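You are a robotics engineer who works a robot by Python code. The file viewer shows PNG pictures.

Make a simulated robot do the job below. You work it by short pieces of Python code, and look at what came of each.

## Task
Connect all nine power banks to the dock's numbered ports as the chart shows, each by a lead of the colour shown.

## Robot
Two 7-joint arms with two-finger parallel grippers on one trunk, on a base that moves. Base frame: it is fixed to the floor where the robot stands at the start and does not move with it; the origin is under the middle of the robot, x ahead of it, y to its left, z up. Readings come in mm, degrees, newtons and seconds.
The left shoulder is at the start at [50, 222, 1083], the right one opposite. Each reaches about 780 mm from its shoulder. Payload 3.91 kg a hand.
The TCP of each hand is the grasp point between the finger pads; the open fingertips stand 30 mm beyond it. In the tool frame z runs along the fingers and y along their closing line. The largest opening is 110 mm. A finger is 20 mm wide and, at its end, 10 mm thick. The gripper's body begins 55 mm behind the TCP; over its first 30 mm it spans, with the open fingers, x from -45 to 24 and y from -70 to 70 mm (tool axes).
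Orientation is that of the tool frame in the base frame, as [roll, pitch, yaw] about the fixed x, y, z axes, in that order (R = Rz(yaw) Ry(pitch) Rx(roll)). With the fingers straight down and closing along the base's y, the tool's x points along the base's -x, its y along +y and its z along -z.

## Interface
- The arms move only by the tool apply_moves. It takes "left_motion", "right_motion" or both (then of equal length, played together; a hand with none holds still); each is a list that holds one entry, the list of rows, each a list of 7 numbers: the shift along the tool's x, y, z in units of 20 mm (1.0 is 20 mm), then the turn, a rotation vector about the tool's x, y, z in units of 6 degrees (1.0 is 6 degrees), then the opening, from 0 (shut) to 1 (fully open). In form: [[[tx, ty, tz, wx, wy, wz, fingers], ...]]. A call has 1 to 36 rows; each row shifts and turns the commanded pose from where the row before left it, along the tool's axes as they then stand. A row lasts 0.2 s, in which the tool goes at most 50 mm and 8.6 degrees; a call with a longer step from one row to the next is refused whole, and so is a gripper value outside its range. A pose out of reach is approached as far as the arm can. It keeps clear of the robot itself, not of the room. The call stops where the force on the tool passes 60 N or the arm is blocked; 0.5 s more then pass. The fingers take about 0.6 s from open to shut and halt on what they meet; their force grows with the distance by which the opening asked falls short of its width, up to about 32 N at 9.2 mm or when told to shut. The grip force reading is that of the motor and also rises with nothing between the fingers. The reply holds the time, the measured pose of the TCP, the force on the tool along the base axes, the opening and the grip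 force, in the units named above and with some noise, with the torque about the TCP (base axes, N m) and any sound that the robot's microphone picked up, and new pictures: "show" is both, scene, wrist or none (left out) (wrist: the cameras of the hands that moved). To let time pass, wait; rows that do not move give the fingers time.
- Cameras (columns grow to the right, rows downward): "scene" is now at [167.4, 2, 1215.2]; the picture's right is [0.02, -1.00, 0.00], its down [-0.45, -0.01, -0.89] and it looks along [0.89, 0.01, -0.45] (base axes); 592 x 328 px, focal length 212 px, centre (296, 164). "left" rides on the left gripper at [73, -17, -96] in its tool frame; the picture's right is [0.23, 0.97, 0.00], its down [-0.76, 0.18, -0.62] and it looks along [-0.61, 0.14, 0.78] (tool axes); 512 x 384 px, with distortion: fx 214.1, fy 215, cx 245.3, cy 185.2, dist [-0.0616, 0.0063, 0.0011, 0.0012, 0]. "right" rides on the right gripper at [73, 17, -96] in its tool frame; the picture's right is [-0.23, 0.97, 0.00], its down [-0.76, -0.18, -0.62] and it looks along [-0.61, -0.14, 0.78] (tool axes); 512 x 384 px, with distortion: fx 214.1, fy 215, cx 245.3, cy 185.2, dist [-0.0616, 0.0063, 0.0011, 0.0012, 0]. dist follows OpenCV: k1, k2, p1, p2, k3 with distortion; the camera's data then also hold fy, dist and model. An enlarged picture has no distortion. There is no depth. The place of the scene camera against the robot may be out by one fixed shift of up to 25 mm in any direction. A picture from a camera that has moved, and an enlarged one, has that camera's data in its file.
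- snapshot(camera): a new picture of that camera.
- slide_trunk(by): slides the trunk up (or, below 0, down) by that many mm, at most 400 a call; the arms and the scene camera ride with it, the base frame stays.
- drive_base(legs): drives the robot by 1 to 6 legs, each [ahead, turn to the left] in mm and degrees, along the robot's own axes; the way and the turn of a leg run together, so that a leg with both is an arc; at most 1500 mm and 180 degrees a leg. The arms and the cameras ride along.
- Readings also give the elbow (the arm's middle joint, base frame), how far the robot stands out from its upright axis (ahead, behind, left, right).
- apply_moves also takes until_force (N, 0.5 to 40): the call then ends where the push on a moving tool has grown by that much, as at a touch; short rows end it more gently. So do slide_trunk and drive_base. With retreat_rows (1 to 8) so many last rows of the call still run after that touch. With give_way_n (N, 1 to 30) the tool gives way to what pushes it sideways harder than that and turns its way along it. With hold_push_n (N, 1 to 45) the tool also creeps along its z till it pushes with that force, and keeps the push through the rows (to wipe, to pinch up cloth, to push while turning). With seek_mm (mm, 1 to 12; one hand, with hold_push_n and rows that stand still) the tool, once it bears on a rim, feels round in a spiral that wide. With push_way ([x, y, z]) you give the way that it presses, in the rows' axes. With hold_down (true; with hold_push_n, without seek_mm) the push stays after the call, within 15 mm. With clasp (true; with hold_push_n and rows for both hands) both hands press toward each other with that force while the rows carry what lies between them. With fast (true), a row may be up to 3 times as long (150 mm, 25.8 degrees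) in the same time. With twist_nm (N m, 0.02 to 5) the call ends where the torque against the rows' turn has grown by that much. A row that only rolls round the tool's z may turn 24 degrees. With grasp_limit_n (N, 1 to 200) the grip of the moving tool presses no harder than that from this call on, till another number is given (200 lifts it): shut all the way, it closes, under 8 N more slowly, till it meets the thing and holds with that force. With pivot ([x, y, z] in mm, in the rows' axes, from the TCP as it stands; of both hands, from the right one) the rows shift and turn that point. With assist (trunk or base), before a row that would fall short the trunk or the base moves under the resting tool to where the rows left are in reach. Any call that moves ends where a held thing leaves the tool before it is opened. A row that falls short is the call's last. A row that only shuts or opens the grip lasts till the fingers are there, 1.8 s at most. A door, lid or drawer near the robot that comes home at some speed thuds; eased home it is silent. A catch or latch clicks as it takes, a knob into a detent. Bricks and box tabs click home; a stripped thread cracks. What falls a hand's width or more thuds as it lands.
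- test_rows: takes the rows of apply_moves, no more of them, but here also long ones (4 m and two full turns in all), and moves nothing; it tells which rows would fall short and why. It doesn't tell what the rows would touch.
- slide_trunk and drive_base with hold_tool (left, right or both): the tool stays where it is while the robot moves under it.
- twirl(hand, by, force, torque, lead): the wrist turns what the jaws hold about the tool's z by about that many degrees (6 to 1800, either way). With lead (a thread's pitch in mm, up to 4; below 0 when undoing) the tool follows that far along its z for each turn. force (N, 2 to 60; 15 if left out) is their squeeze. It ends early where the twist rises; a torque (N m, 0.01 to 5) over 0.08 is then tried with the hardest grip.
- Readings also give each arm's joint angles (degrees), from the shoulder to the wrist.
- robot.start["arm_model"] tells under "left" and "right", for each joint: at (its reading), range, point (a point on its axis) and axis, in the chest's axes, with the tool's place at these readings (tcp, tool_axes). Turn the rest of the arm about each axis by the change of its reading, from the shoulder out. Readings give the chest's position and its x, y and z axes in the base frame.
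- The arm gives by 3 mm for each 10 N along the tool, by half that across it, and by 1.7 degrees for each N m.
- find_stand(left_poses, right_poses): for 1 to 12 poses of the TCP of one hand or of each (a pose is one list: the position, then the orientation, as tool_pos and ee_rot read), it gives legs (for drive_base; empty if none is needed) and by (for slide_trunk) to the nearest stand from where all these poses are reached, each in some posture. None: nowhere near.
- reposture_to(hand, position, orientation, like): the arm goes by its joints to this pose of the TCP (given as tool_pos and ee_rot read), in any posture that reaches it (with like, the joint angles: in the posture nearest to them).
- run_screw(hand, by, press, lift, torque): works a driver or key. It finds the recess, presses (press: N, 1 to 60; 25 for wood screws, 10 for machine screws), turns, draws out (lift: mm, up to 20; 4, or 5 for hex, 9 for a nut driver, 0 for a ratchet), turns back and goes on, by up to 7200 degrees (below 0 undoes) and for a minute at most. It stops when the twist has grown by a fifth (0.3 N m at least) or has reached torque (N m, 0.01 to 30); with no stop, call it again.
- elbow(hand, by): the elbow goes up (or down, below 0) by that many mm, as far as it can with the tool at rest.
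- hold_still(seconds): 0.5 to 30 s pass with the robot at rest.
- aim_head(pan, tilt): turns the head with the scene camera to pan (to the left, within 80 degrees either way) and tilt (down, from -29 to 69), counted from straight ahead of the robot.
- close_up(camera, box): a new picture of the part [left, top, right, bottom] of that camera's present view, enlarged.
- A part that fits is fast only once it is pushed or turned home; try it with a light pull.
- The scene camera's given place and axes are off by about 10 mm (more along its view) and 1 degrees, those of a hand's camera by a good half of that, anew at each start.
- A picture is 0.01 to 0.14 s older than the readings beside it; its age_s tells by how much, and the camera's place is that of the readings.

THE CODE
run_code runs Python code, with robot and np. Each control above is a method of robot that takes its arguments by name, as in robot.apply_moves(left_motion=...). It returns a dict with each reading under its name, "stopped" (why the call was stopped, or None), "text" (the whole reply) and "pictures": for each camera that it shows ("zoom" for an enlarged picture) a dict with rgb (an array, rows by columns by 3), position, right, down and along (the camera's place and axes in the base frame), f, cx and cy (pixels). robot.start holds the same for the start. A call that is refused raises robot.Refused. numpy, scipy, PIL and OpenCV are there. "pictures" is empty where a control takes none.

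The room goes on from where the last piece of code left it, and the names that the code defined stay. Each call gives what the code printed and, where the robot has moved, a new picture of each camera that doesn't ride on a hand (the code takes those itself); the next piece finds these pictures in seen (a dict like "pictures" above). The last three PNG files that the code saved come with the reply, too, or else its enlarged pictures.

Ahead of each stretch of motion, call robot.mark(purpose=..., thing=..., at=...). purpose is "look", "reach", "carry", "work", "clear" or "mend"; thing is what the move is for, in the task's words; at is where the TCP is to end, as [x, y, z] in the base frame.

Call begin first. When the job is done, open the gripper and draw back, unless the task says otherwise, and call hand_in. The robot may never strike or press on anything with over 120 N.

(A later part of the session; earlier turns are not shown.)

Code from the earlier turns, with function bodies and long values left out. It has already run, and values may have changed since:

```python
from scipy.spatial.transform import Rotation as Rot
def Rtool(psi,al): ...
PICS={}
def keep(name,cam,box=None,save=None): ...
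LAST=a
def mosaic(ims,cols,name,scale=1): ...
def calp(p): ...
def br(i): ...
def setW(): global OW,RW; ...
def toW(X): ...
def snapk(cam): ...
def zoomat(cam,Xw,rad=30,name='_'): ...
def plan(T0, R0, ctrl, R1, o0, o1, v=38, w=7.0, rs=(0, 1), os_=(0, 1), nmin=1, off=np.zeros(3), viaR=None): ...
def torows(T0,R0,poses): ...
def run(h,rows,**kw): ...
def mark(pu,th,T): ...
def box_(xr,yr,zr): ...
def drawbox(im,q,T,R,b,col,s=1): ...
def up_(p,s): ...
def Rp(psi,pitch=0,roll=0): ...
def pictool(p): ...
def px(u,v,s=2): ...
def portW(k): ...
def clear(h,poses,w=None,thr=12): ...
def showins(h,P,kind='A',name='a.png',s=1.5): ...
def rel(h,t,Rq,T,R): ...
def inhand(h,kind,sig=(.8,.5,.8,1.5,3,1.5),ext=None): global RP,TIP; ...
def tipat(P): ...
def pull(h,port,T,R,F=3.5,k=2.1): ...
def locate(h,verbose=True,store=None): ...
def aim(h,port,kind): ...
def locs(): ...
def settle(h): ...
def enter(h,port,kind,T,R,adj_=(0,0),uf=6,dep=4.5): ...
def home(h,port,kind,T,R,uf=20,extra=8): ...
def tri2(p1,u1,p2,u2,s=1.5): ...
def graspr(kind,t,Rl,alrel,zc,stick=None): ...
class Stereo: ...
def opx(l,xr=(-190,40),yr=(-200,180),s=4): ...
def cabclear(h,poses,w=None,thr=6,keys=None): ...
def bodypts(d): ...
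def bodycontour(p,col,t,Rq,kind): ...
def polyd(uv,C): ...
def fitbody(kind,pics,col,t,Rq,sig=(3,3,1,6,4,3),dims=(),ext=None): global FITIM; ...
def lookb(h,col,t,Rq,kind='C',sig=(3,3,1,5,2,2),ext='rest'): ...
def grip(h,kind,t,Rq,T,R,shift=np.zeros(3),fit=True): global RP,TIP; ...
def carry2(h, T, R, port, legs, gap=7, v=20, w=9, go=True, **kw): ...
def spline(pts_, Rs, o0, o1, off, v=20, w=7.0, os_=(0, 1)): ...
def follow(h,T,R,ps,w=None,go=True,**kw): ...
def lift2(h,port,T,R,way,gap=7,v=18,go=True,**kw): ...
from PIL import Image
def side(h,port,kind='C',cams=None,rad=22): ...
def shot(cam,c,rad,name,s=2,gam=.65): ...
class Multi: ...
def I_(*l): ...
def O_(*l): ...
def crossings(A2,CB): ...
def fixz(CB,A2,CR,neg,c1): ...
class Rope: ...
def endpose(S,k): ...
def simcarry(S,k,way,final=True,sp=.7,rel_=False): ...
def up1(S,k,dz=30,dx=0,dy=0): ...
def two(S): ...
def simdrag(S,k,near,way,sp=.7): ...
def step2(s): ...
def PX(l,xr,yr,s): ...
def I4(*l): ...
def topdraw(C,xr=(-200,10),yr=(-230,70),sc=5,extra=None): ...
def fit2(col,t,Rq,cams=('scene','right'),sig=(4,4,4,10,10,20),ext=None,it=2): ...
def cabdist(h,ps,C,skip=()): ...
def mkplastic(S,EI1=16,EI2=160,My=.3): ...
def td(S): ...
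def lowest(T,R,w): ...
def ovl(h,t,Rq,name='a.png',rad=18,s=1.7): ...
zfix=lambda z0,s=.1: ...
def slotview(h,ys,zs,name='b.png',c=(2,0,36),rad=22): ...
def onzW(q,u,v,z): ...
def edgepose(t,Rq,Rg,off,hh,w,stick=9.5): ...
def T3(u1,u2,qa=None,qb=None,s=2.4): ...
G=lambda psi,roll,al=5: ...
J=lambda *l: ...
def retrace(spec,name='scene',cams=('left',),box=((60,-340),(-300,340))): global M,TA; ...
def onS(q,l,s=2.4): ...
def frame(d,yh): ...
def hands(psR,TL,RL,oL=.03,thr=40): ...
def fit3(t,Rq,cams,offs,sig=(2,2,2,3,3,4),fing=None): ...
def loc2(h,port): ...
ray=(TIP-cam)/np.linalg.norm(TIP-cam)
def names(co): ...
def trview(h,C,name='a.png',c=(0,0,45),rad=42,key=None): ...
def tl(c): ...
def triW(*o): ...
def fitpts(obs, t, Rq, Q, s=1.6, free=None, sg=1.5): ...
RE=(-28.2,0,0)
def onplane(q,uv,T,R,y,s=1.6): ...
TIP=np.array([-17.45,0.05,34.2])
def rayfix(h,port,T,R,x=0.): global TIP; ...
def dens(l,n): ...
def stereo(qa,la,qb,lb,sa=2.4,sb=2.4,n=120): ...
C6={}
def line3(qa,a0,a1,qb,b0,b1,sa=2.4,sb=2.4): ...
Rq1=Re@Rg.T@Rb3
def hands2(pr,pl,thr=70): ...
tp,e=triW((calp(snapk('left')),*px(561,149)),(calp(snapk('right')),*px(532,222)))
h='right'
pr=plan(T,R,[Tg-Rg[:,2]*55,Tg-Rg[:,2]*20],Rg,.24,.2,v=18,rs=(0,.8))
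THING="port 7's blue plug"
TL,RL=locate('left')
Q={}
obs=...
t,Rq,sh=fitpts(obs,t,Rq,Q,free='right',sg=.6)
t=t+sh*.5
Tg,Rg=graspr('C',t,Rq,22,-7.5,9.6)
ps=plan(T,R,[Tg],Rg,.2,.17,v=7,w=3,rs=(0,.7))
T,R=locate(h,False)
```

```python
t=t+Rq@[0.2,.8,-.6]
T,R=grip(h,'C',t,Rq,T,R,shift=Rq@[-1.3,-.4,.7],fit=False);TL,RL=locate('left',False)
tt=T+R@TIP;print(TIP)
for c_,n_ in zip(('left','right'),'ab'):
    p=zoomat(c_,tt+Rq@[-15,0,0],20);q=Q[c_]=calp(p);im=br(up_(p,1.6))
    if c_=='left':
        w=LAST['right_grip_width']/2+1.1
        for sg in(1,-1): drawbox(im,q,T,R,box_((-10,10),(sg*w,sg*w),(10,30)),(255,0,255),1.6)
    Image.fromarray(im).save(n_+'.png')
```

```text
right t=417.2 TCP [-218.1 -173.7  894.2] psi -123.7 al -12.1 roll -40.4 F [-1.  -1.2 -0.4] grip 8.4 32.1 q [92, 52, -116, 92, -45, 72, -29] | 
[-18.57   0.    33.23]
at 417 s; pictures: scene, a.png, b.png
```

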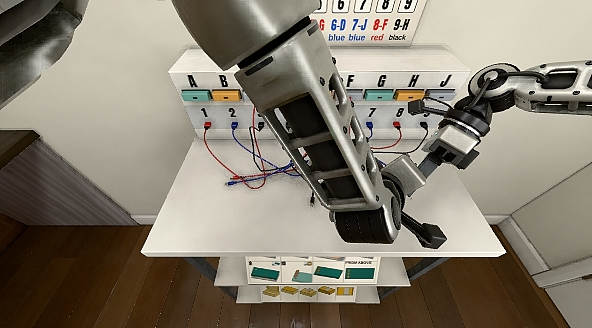

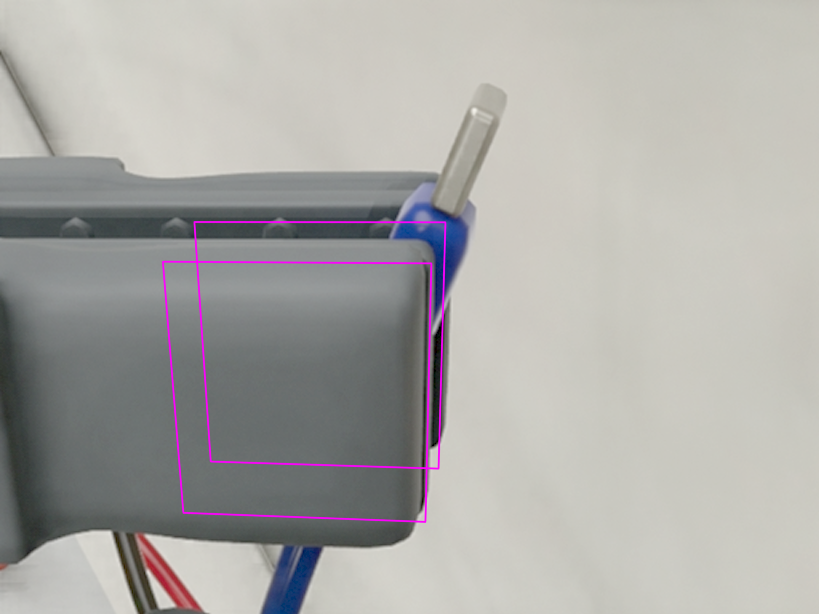

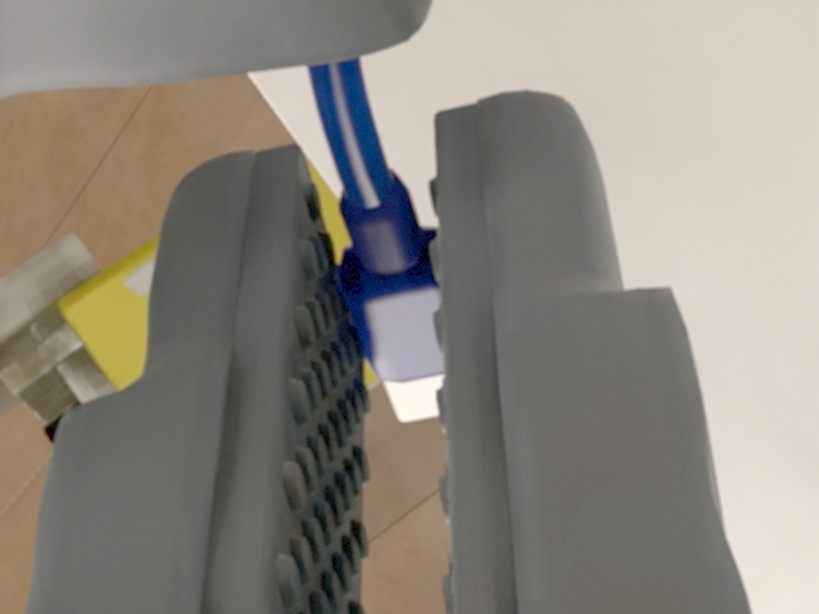

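```python
for uv,y in[((484,114),-4.15),((492,87),4.15),((446,211),-4.15),((300,239),-5.3),((432,300),-5.3),((426,490),-5.3),((300,203),5.3),((449,330),5.3),((443,430),5.3),((302,548),0),((280,610),0)]: print(uv,onplane(Q['left'],uv,T,R,y))
o,d_=ray(Q['right'],*px(400,423,1.6));o=R.T@(toW(o)-T);d_=R.T@RW.T@d_;print(o,[o+d_*(z_-o[2])/d_[2] for z_ in(32,33,34)])
```

```text
(484, 114) [-19.52  -4.15  33.29]
(492, 87) [-19.6    4.15  33.23]
(446, 211) [-13.24  -4.15  30.88]
(300, 239) [-11.61  -5.3   20.46]
(432, 300) [-7.38 -5.3  30.14]
(426, 490) [ 7.34 -5.3  30.02]
(300, 203) [-11.38   5.3   18.64]
(449, 330) [-1.7   5.3  30.56]
(443, 430) [ 6.63  5.3  30.32]
(302, 548) [15.36  0.   18.92]
(280, 610) [21.45  0.   16.76]
[ 70.16  16.19 -93.13] [array([-18.1 ,  -4.09,  32.  ]), array([-18.81,  -4.25,  33.  ]), array([-19.51,  -4.41,  34.  ])]
at 417 s; pictures: none, as the robot has not moved
```

```python
TIP=np.array([-18.0,0,33.1]);RP=Rtool(0,21.7).T;RT=RP.T
z=RL[:,2];print(z)
pre=[(TL,RL,.12),(TL-z*8,RL,.15),(TL-z*22,RL,.15)]
Tw,Rw=np.array([-225,130,965.]),Rtool(92,-22)
pl=pre+plan(pre[-1][0],RL,[pre[-1][0]-z*35+[0,20,5],np.array([-245,30,975]),Tw],Rw,.15,.2,v=26,w=7,rs=(.1,1))
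way=[((-235,-230,905),Rp(-112,15,-28)@RT),((-165,-290,935),Rp(-50,5,-8)@RT),((-80,-292,946),Rp(-6,0,0)@RT)]
P=portW('J');T1,R1=tipat(P+[-8,0,0])
pr=spline([T+R@TIP]+[w_[0] for w_ in way]+[P+[-8,0,0]],[R]+[w_[1] for w_ in way]+[R1],0,0,TIP,18)
print(len(pl),len(pr));hands2(pr,pl[5:]);clear('right',pr,9);clear('left',pl,thr=30);cabdist('left',pl,{k:C6[k] for k in('K2','R3')})
print(robot.test_rows(left_motion=[torows(TL,RL,pl)])['text'][:400]);print(robot.test_rows(right_motion=[torows(T,R,pr)])['text'][:400])
print([int(np.linalg.norm(T_+R_@(TIP+RP@[-45,0,0])-[-88,-88,865])) for T_,R_,o in pr])
```

```text
[ 0.7  -0.52 -0.5 ]
20 25
hand gap [38, 57, 81, 106, 122, 122, 127, 138, 134, 132, 144, 156, 172, 191, 209, 223, 239, 257, 275, 288, 296, 298, 301, 304, 306]
clearance {} of 25
clearance {} of 20
cables {}
every row is in reach
every row is in reach
[141, 146, 152, 158, 165, 171, 178, 184, 191, 197, 202, 206, 209, 211, 212, 213, 213, 214, 215, 217, 217, 216, 215, 215, 215]
at 417 s; pictures: scene
```

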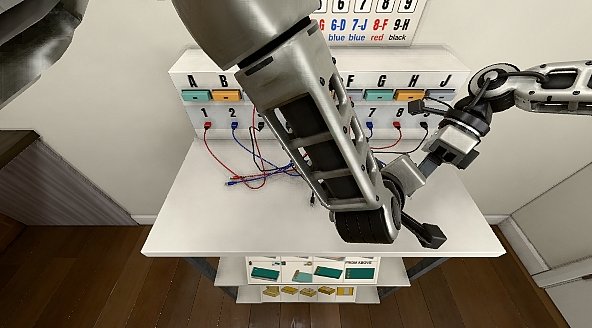

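```python
mark('clear',"port 7's blue lead",Tw)
a=run('left',torows(TL,RL,pl[:6]))
Image.fromarray(br(up_(snapk('left'),1.6))).save('b.png')
```

```text
left t=419.1 TCP [-236.2  -89.8  923.6] psi 15.7 al 30.9 roll -50.9 F [ 0.6 -0.2  0.8] grip 16.2 0.1 q [111, -10, -132, 120, -162, 63, 21] |
at 419 s; pictures: scene, b.png
```

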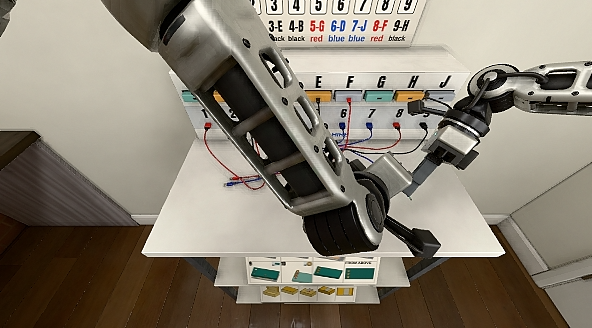

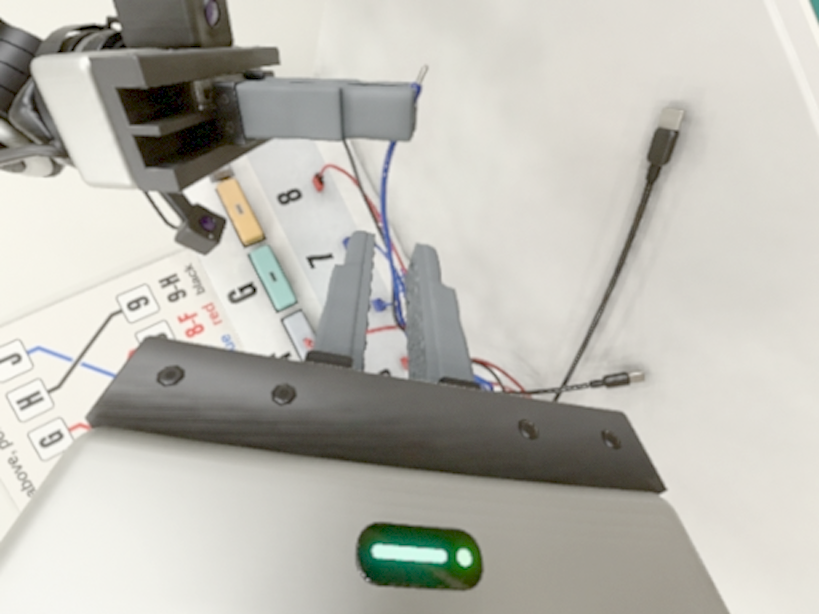

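```python
a=run('left',torows(pl[5][0],pl[5][1],pl[6:]));settle('left')
locs();TL,RL=locate('left')
qs=calp(shot('scene',(-130,-50,840),115,'a.png',s=2.4))
Image.fromarray(br(up_(snapk('left'),2))).save('b.png')
```

```text
left t=422.4 TCP [-222.2  131.1  963.2] psi 91.8 al -22.3 roll 0.4 F [-0.5 -0.5 -0.2] grip 22.0 0.1 q [116, 45, -124, 118, -68, 49, -29] | 
scene corr [-0.09  0.03  0.07 -0.   -0.    0.  ] 3
locate left [] corr [0. 0. 0. 0. 0. 0.] res 0.0 TCP [-222.71  129.87  965.07]
at 422 s; pictures: scene, a.png, b.png
```

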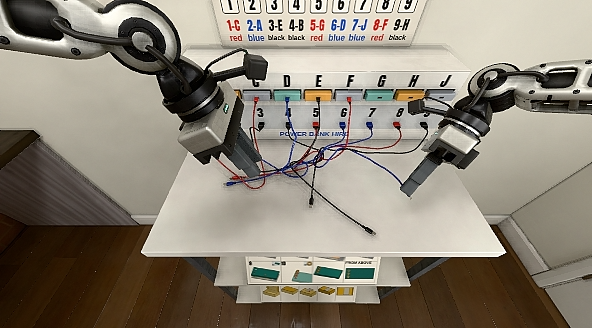

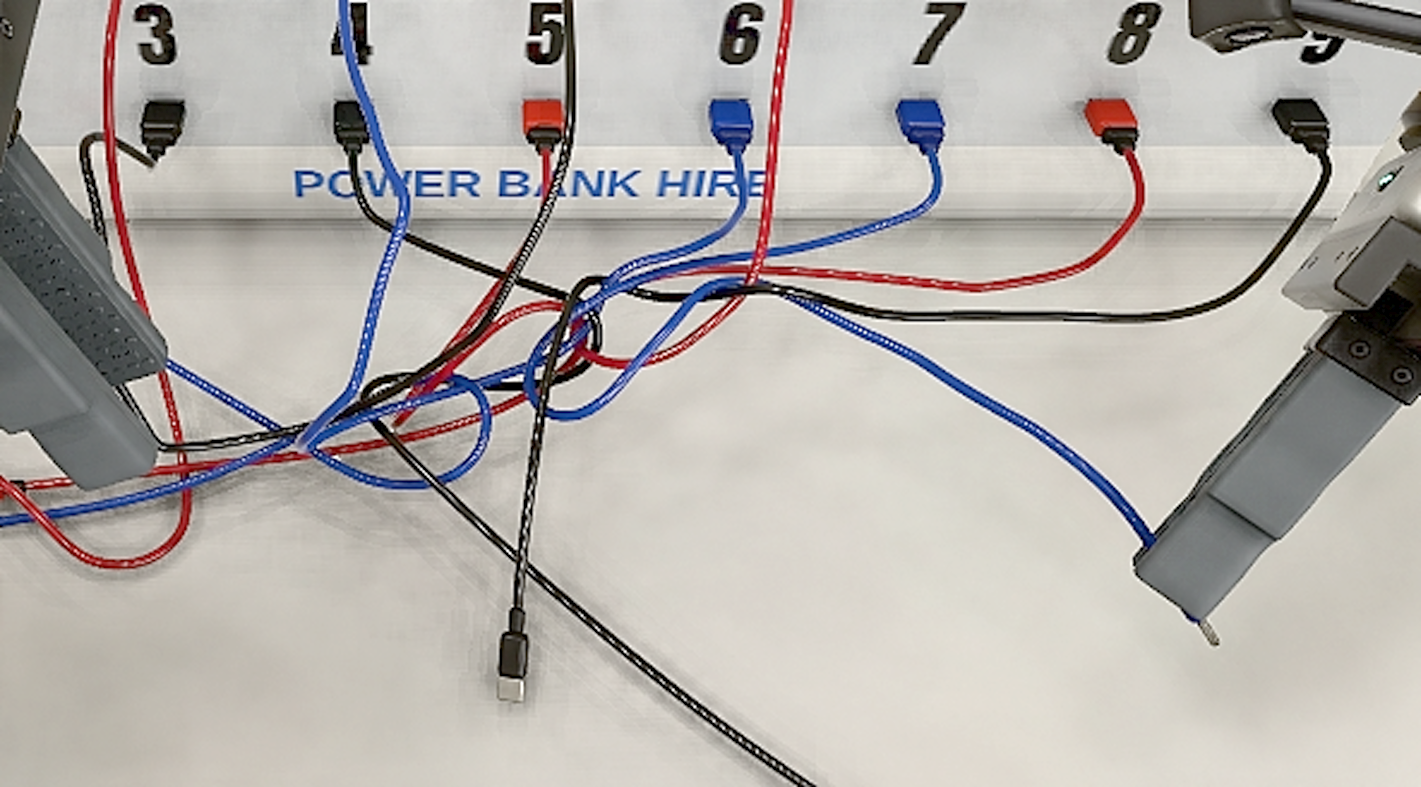

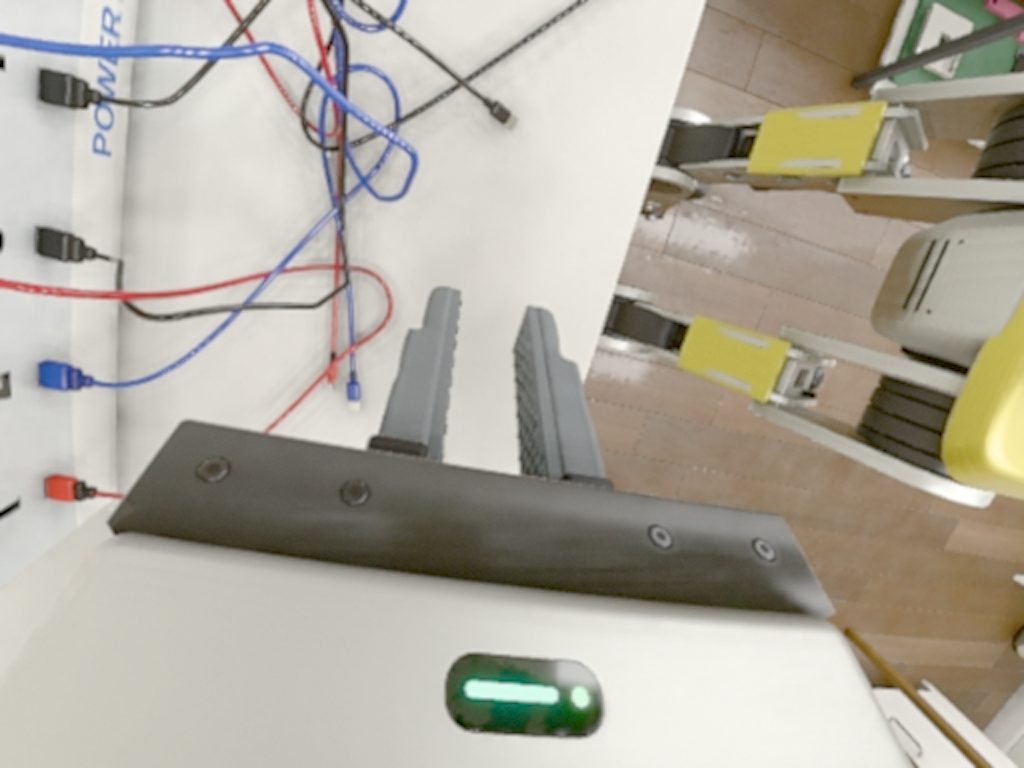

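```python
h='right';T,R=pictool(snapk(h))
a=lift2(h,'J',T,R,way,gap=8,v=18,until_force=4.5)
if not a['stopped']: 
    RPk=RP.copy();T,R=loc2(h,'J');print(T+R@TIP-portW('J'))
    showins(h,portW('J'),'C',name='c.png',s=1.5)
locs();qs=calp(shot('scene',(-110,-110,860),130,'b.png',s=2.4))
```

```text
clearance {} of 25
right t=433.4 TCP [ -52.  -288.2  968.1] psi -0.2 al 21.5 roll 0.2 F [-0.3 -0.1  0.3] grip 8.3 32.2 q [108, 53, -118, 91, -93, 60, -141] | 
locate right ['G', 'H'] corr [-0.03  0.64 -0.35 -0.01  0.01  0.  ] res 0.1 TCP [ -52.96 -288.01  968.59]
[-8.09 -0.53 -0.48]
scene corr [-0.08  0.12  0.16 -0.   -0.01  0.01] 2
at 433 s; pictures: scene, c.png, b.png
```

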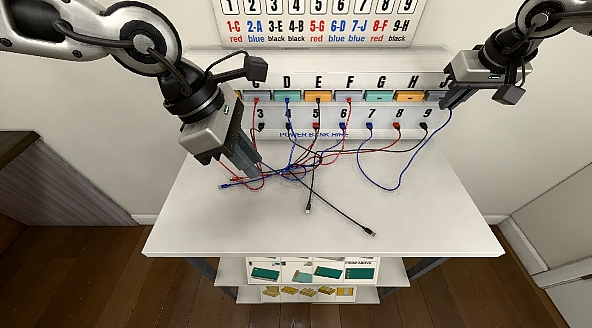

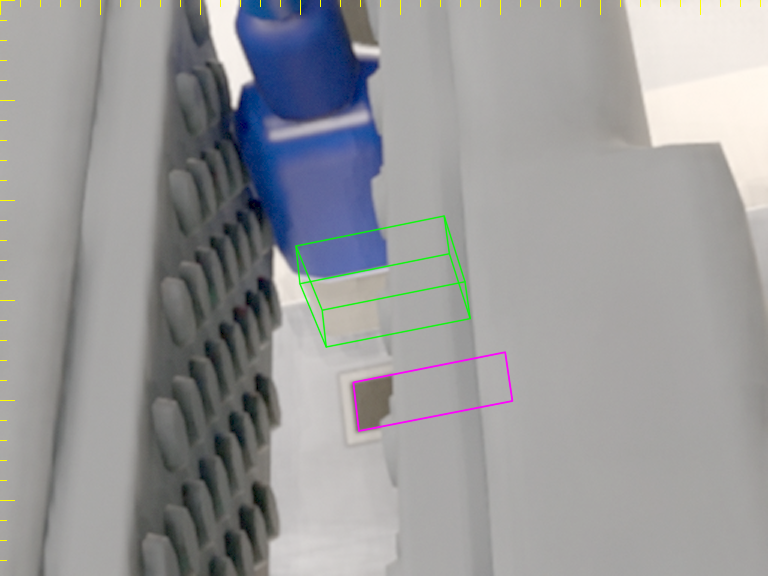

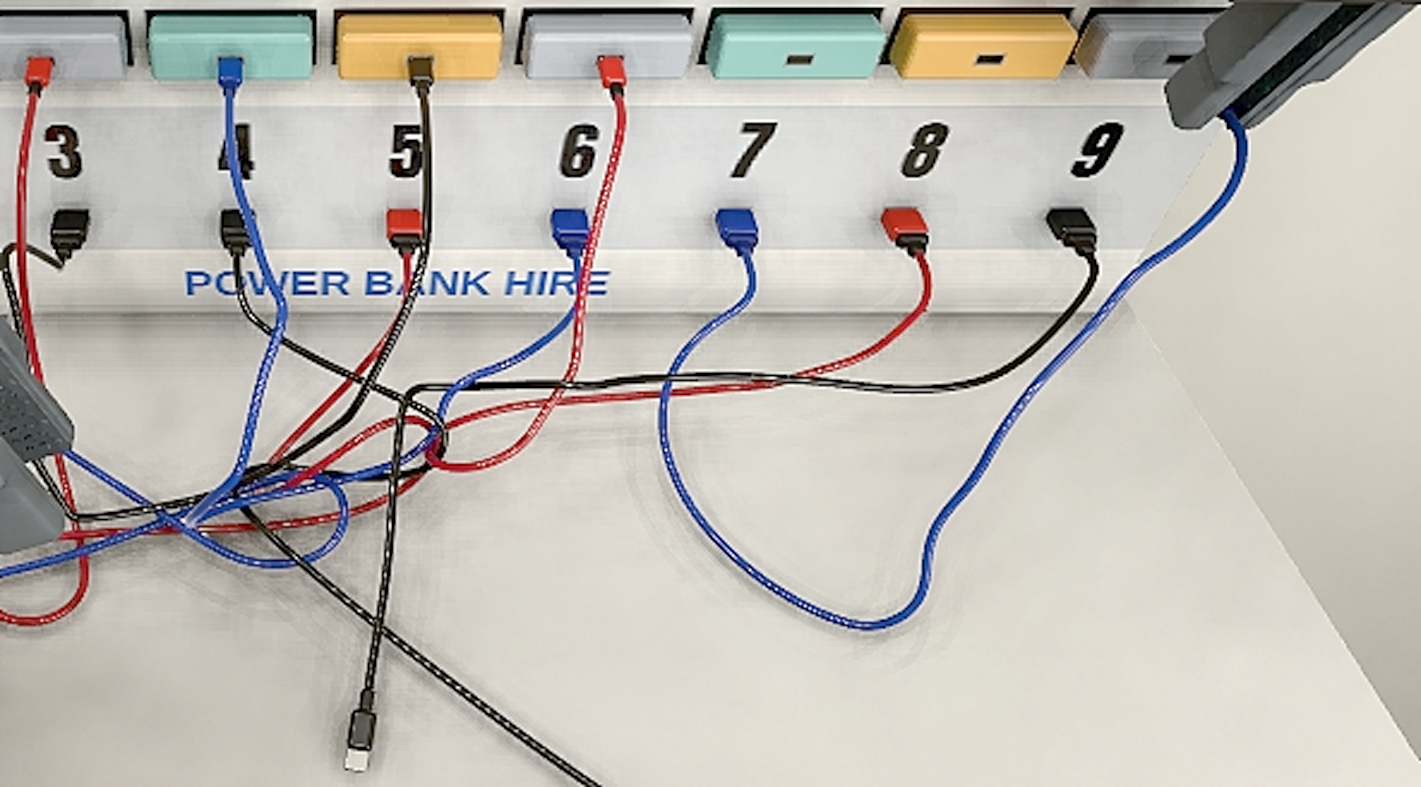

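```python
TIPs=TIP.copy()
T,R=inhand(h,'C',sig=(.4,.4,.4,1,1,1));print(TIP,TIPs)
P=portW('J');T1,R1=tipat(P+[-3.8,0,.4])
mark('work',THING+' into J',T1+[10.3,0,0])
a=run(h,torows(T,R,[((T+T1)/2,R1,0),(T1,R1,0)]));settle(h)
RPk=RP.copy();TIPk=TIP.copy()
T,R=aim(h,'J','C');print(TIP)
showins(h,P,'C',name='c.png',s=1.5)
```

```text
fit C tip [ -24.43 -288.15  943.92] psi,pitch(down+),roll [-0.14 -0.24  0.16] centre z 943.86 good 11/11 {}
low corner in plug frame [-26.91   0.11  -6.79] front corner [-8.26  0.08  0.44] low z 937.0 rel [ -0.08 -21.19  -0.07]
[-17.54  -0.07  33.39] [-18.    0.   33.1]
right t=434.3 TCP [ -48.  -288.4  969.8] psi 0.3 al 21.6 roll -0.4 F [ 0.9 -0.2  0.3] grip 8.3 32.0 q [108, 52, -118, 90, -92, 60, -142] | 
locate right ['G', 'H'] corr [ 0.31  0.3  -0.13 -0.01  0.01 -0.03] res 0.6 TCP [ -48.8  -286.92  969.78]
port offset y -0.20 z -0.02 (spread 0.02 1.50)
port offset y 0.01 z 0.00 (spread 0.02 1.52)
fit C tip [ -20.29 -287.11  945.29] psi,pitch(down+),roll [ 0.44 -1.72 -0.33] centre z 944.88 good 11/11 {}
low corner in plug frame [-27.08   0.42  -6.25] front corner [-8.25  0.33  0.48] low z 938.2 rel [ -0.29 -19.66  -0.07]
tip [-4.27  0.45  0.46] [ 0.44 -1.72 -0.33]
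[-17.61  -0.29  33.23]
at 434 s; pictures: scene, a.png, c.png
```

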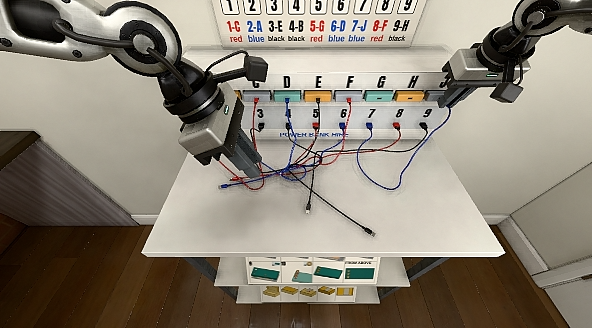

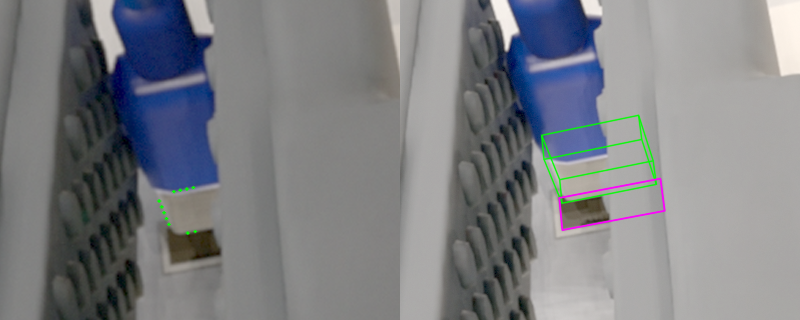

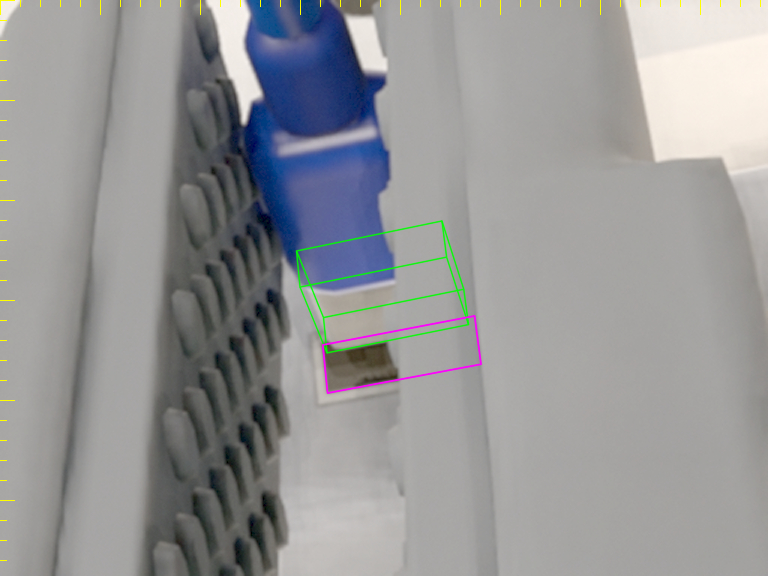

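```python
RP=Rtool(0,21.5).T
T,R=pictool(snapk(h))
T,R,dep=enter(h,'J','C',T,R,adj_=(0,.45),uf=5,dep=3.5)
```

```text
right t=435.6 TCP [ -43.9 -287.9  969.4] psi 0.2 al 21.1 roll 0.2 F [ 0.9 -0.6 -0.7] grip 8.3 32.2 q [108, 52, -117, 88, -91, 60, -143] | stopped in row 3 (right hand): the force on the tool changed by as muc
tip [ 1.7  -0.26 -0.04]
at 436 s; pictures: scene, b.png
```

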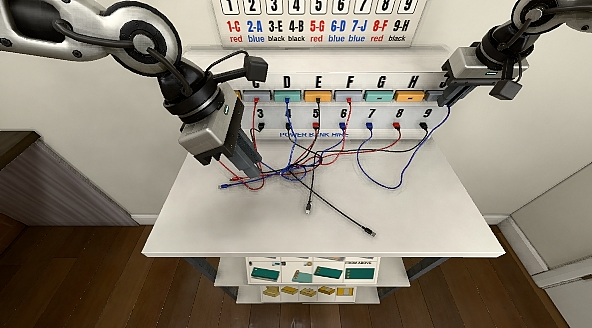

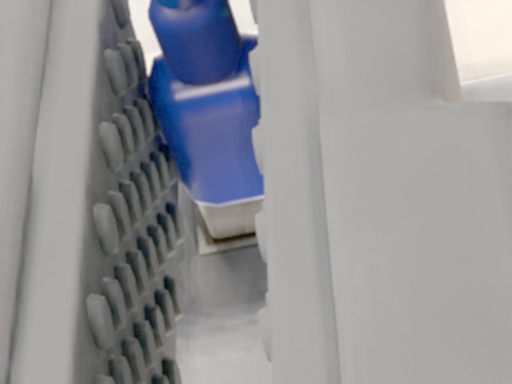

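```python
T,R,ok=home(h,'J','C',T,R,uf=13,extra=4.6)
if ok: T,R=pull(h,'J',T,R,F=2.5,k=2.0)
locs();TL,RL=locate('left',False)
qs=calp(shot('scene',(-135,0,830),95,'b.png',s=2.4))
ql=calp(keep('_','left',[80,0,300,165]));Image.fromarray(br(up_(PICS['_'],2.4))).save('c.png')
```

```text
right t=436.8 TCP [ -38.7 -289.3  969.9] psi 0.3 al 21.0 roll 0.1 F [-8.4  0.5  0.6] grip 8.3 31.9 q [107, 51, -117, 86, -90, 60, -144] | 
    ['heard: snap']
tip [ 5.9  -0.42  0.18] torque [-0.    0.19  0.05]
right t=437.3 TCP [ -38.9 -289.4  969.7] psi 0.3 al 21.4 roll 0.1 F [-0.9  0.5 -0.5] grip 8.3 32.2 q [107, 51, -117, 86, -91, 60, -143] | 
moved [ 0.02  0.09 -0.5 ] tip [ 6.17 -0.27 -0.03]
scene corr [-0.17  0.25 -0.16 -0.    0.   -0.  ] 2
at 437 s; pictures: scene, a.png, b.png, c.png
```

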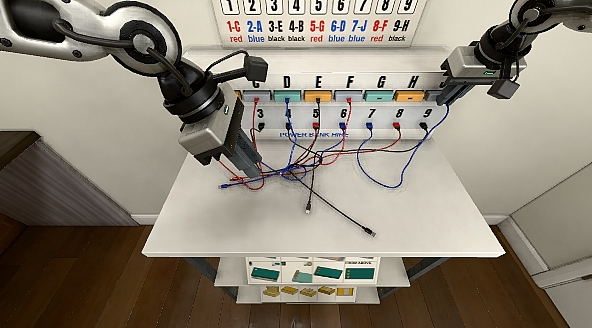

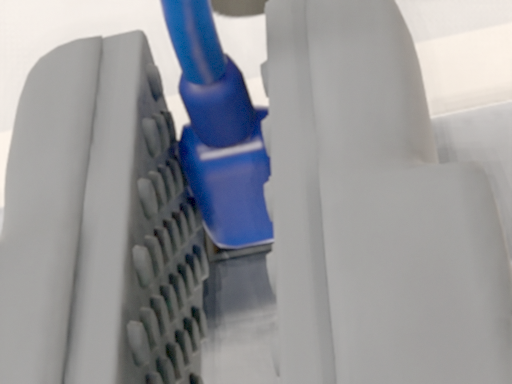

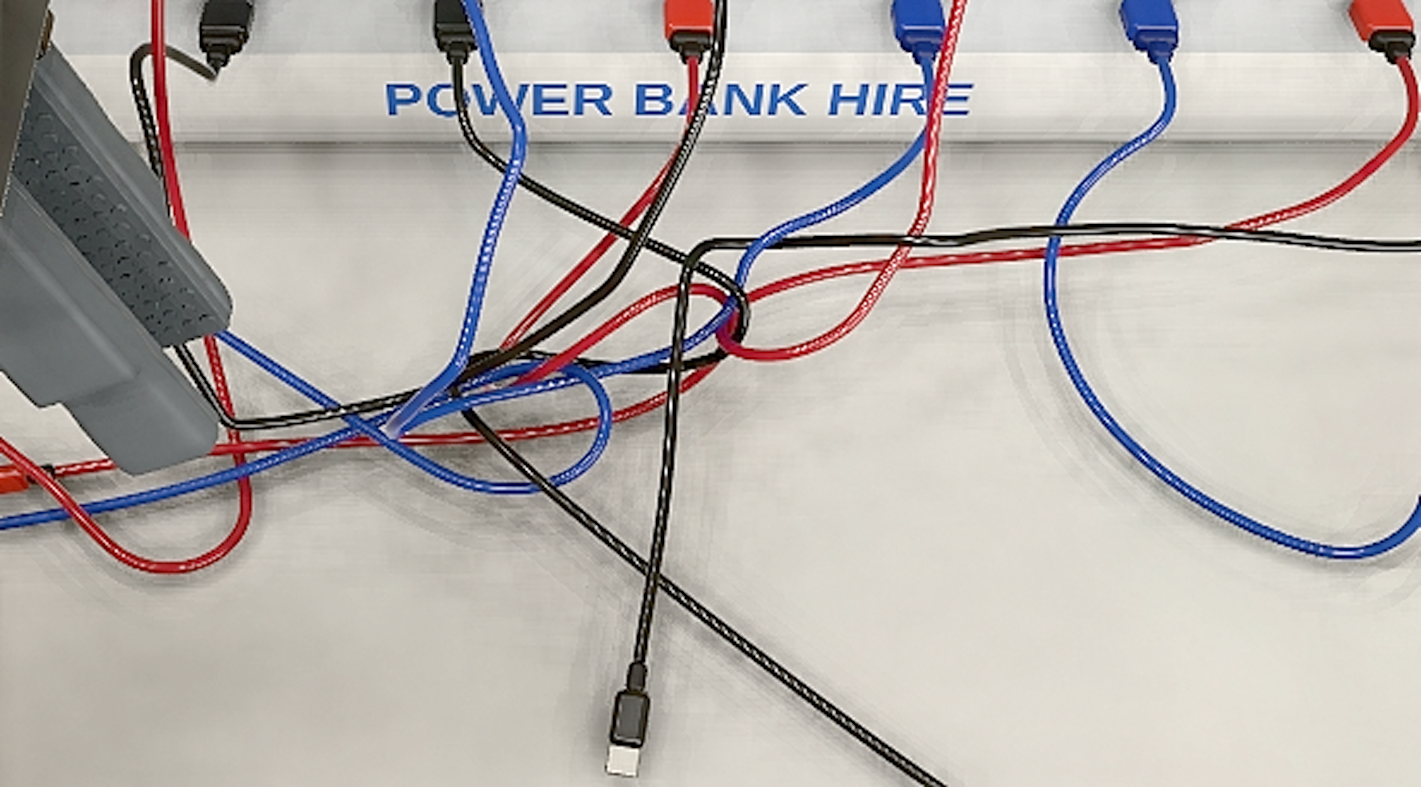

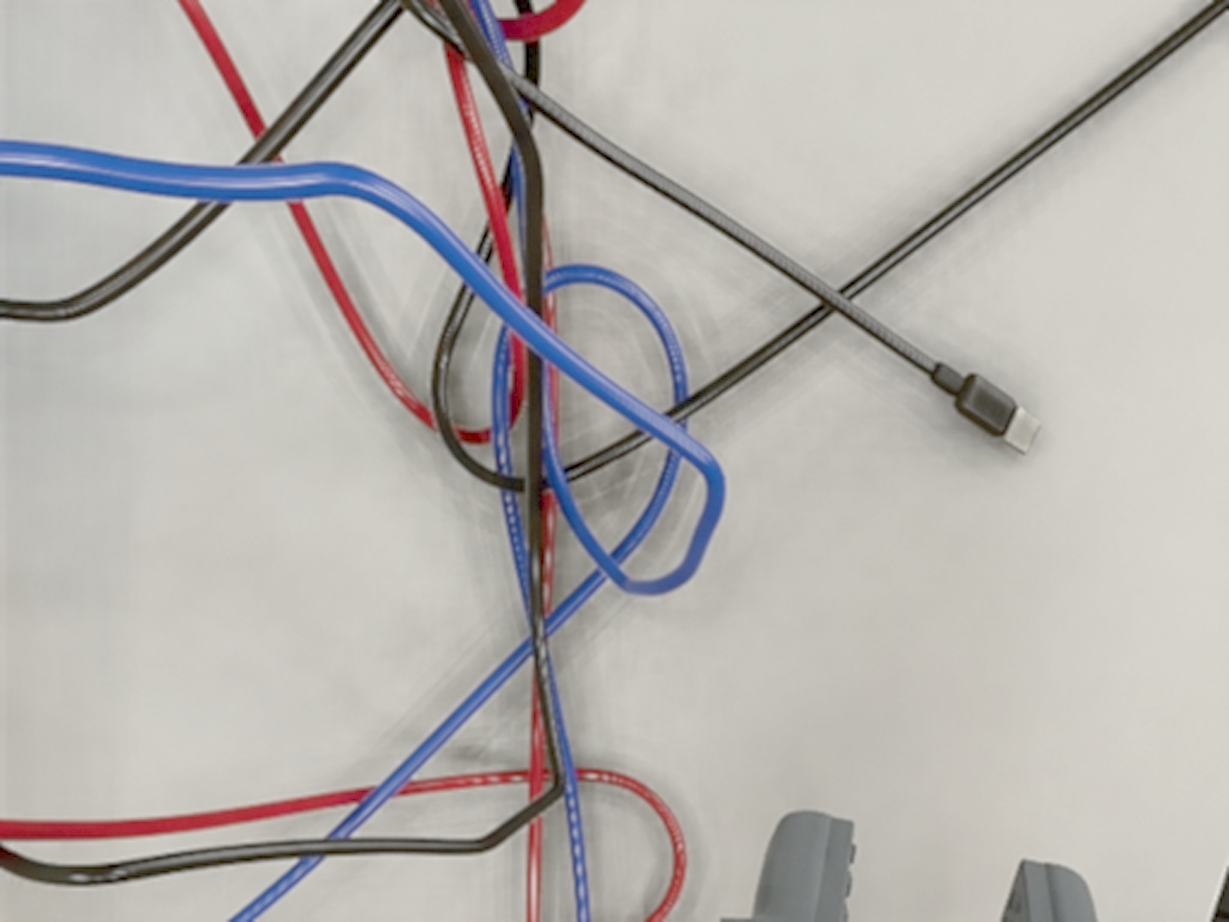

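```python
T2=T+[-1.6,0,0];a=run(h,torows(T,R,[(T2,R,0),(T2,R,0),(T2,R,0)]));T,R=locate(h,False);print(T+R@TIP-portW('J'))
locs()
qa=calp(shot('scene',(-118,-12,835),36,'a.png',s=2));qb=calp(shot('scene',(-150,50,825),36,'b.png',s=2));qc=calp(shot('left',(-150,45,825),40,'c.png',s=2))
```

```text
right t=438.0 TCP [ -39.1 -289.5  969.5] psi 0.4 al 22.0 roll 0.3 F [ 4.8  1.  -0.4] grip 8.3 31.5 q [107, 52, -117, 87, -92, 59, -143] | 
[ 6.08 -0.34  0.04]
scene corr [-0.01  0.03  0.05 -0.   -0.    0.01] 2
at 438 s; pictures: scene, a.png, b.png, c.png
```

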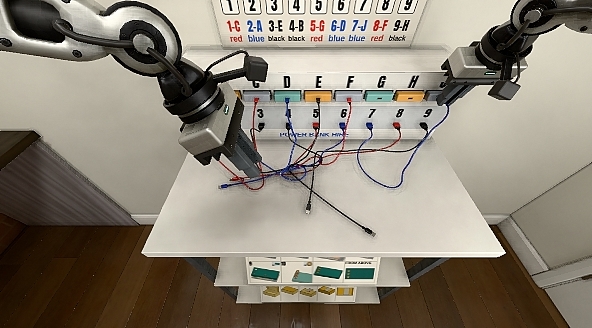

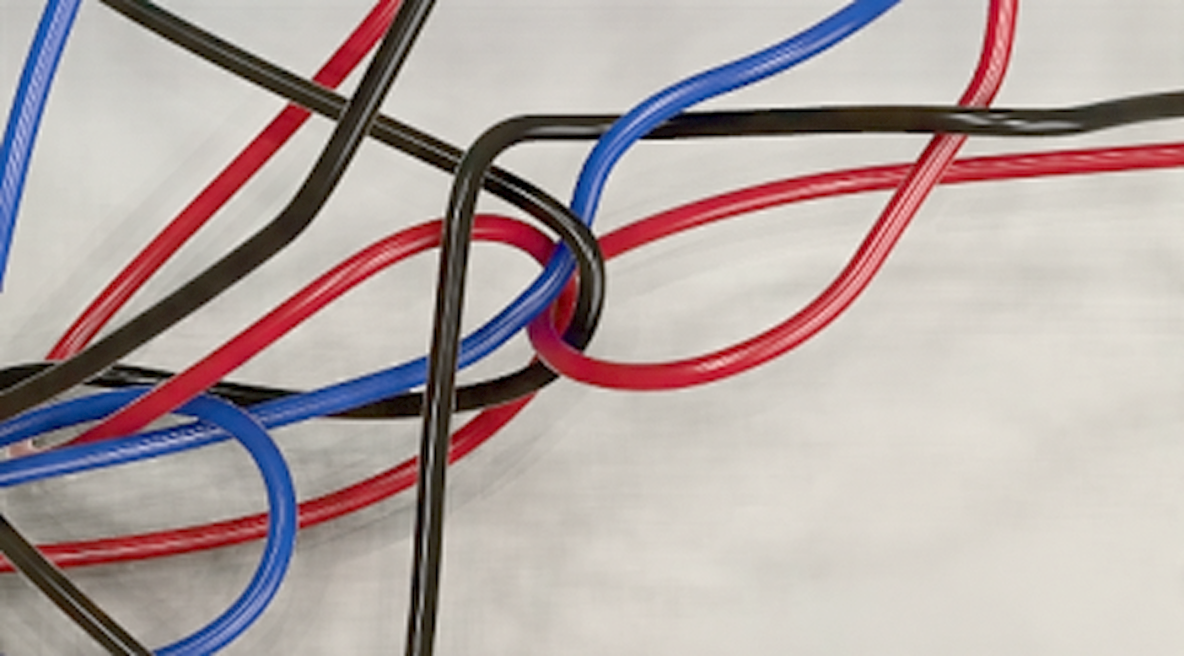

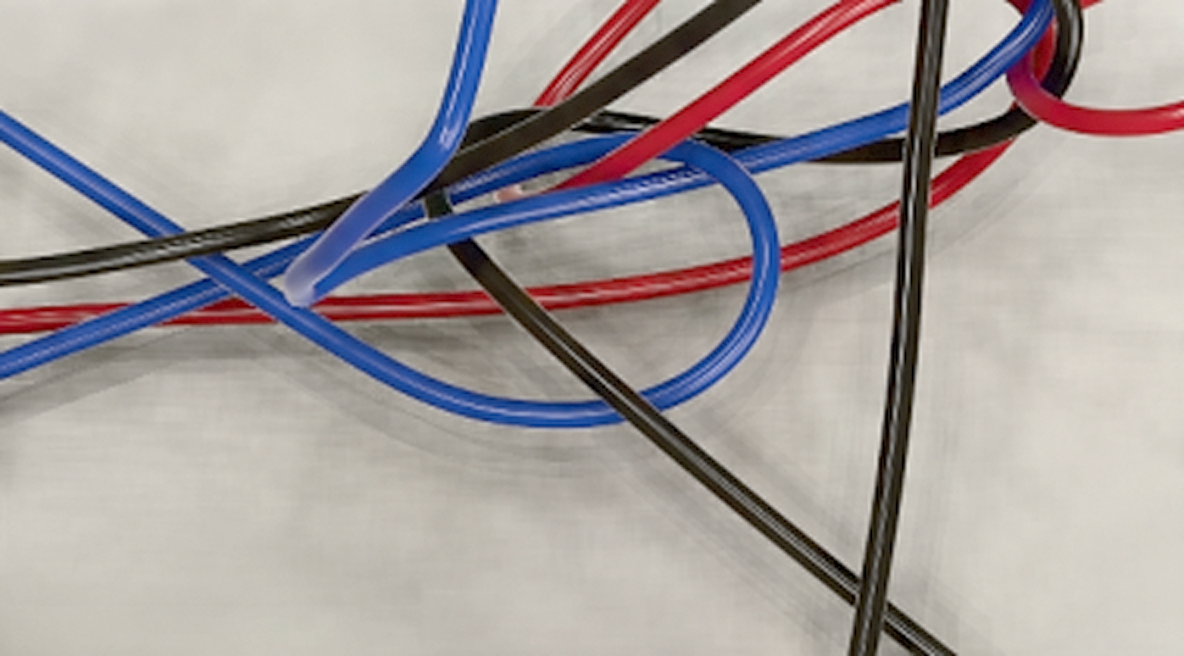

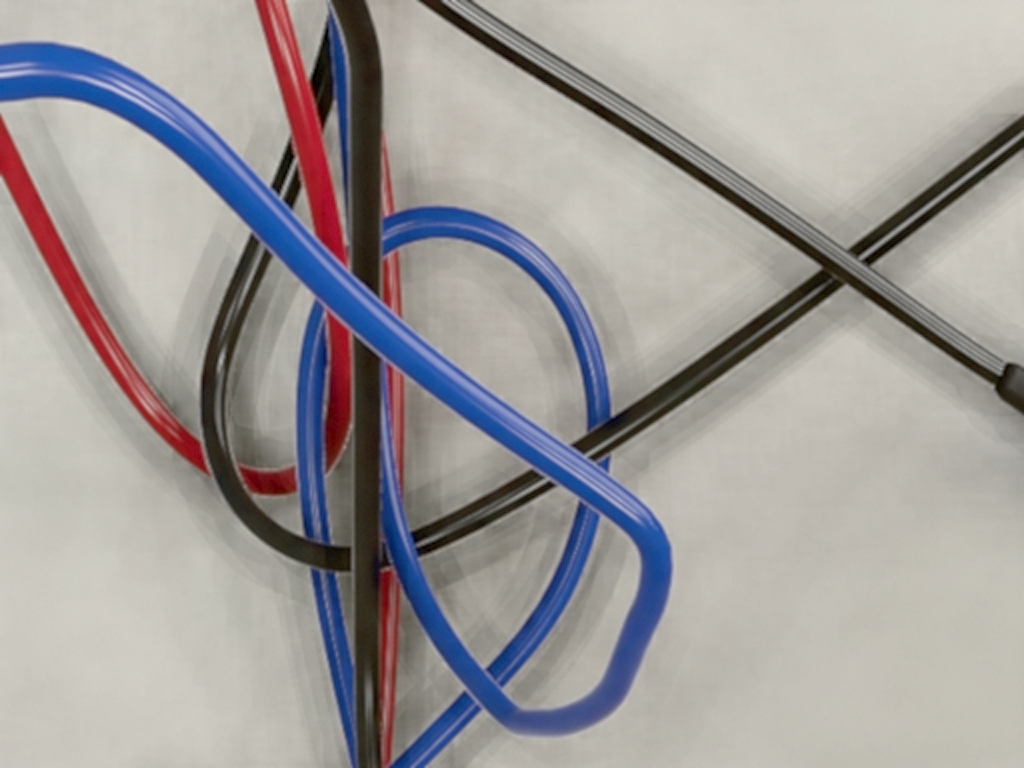

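```python
qs=calp(shot('scene',(-130,60,860),130,'a.png',s=2.4))
ql=calp(keep('_','left',[0,0,300,225]));Image.fromarray(br(up_(PICS['_'],2.4))).save('b.png')
tp,e=triW((calp(snapk('scene')),307.5,213),(calp(snapk('left')),258,63));print(tp,e)
Q={};ims=[]
for c_ in('scene','left'):
    p=zoomat(c_,np.array([-232,18,810.]),20);Q[c_]=calp(p);ims.append(br(up_(p,1.3)))
mosaic(ims,2,'c.png');print(ims[0].shape)
```

```text
[-227.66   21.76  790.88] [4.5, 4.5]
(426, 770, 3)
at 438 s; pictures: a.png, b.png, c.png
```

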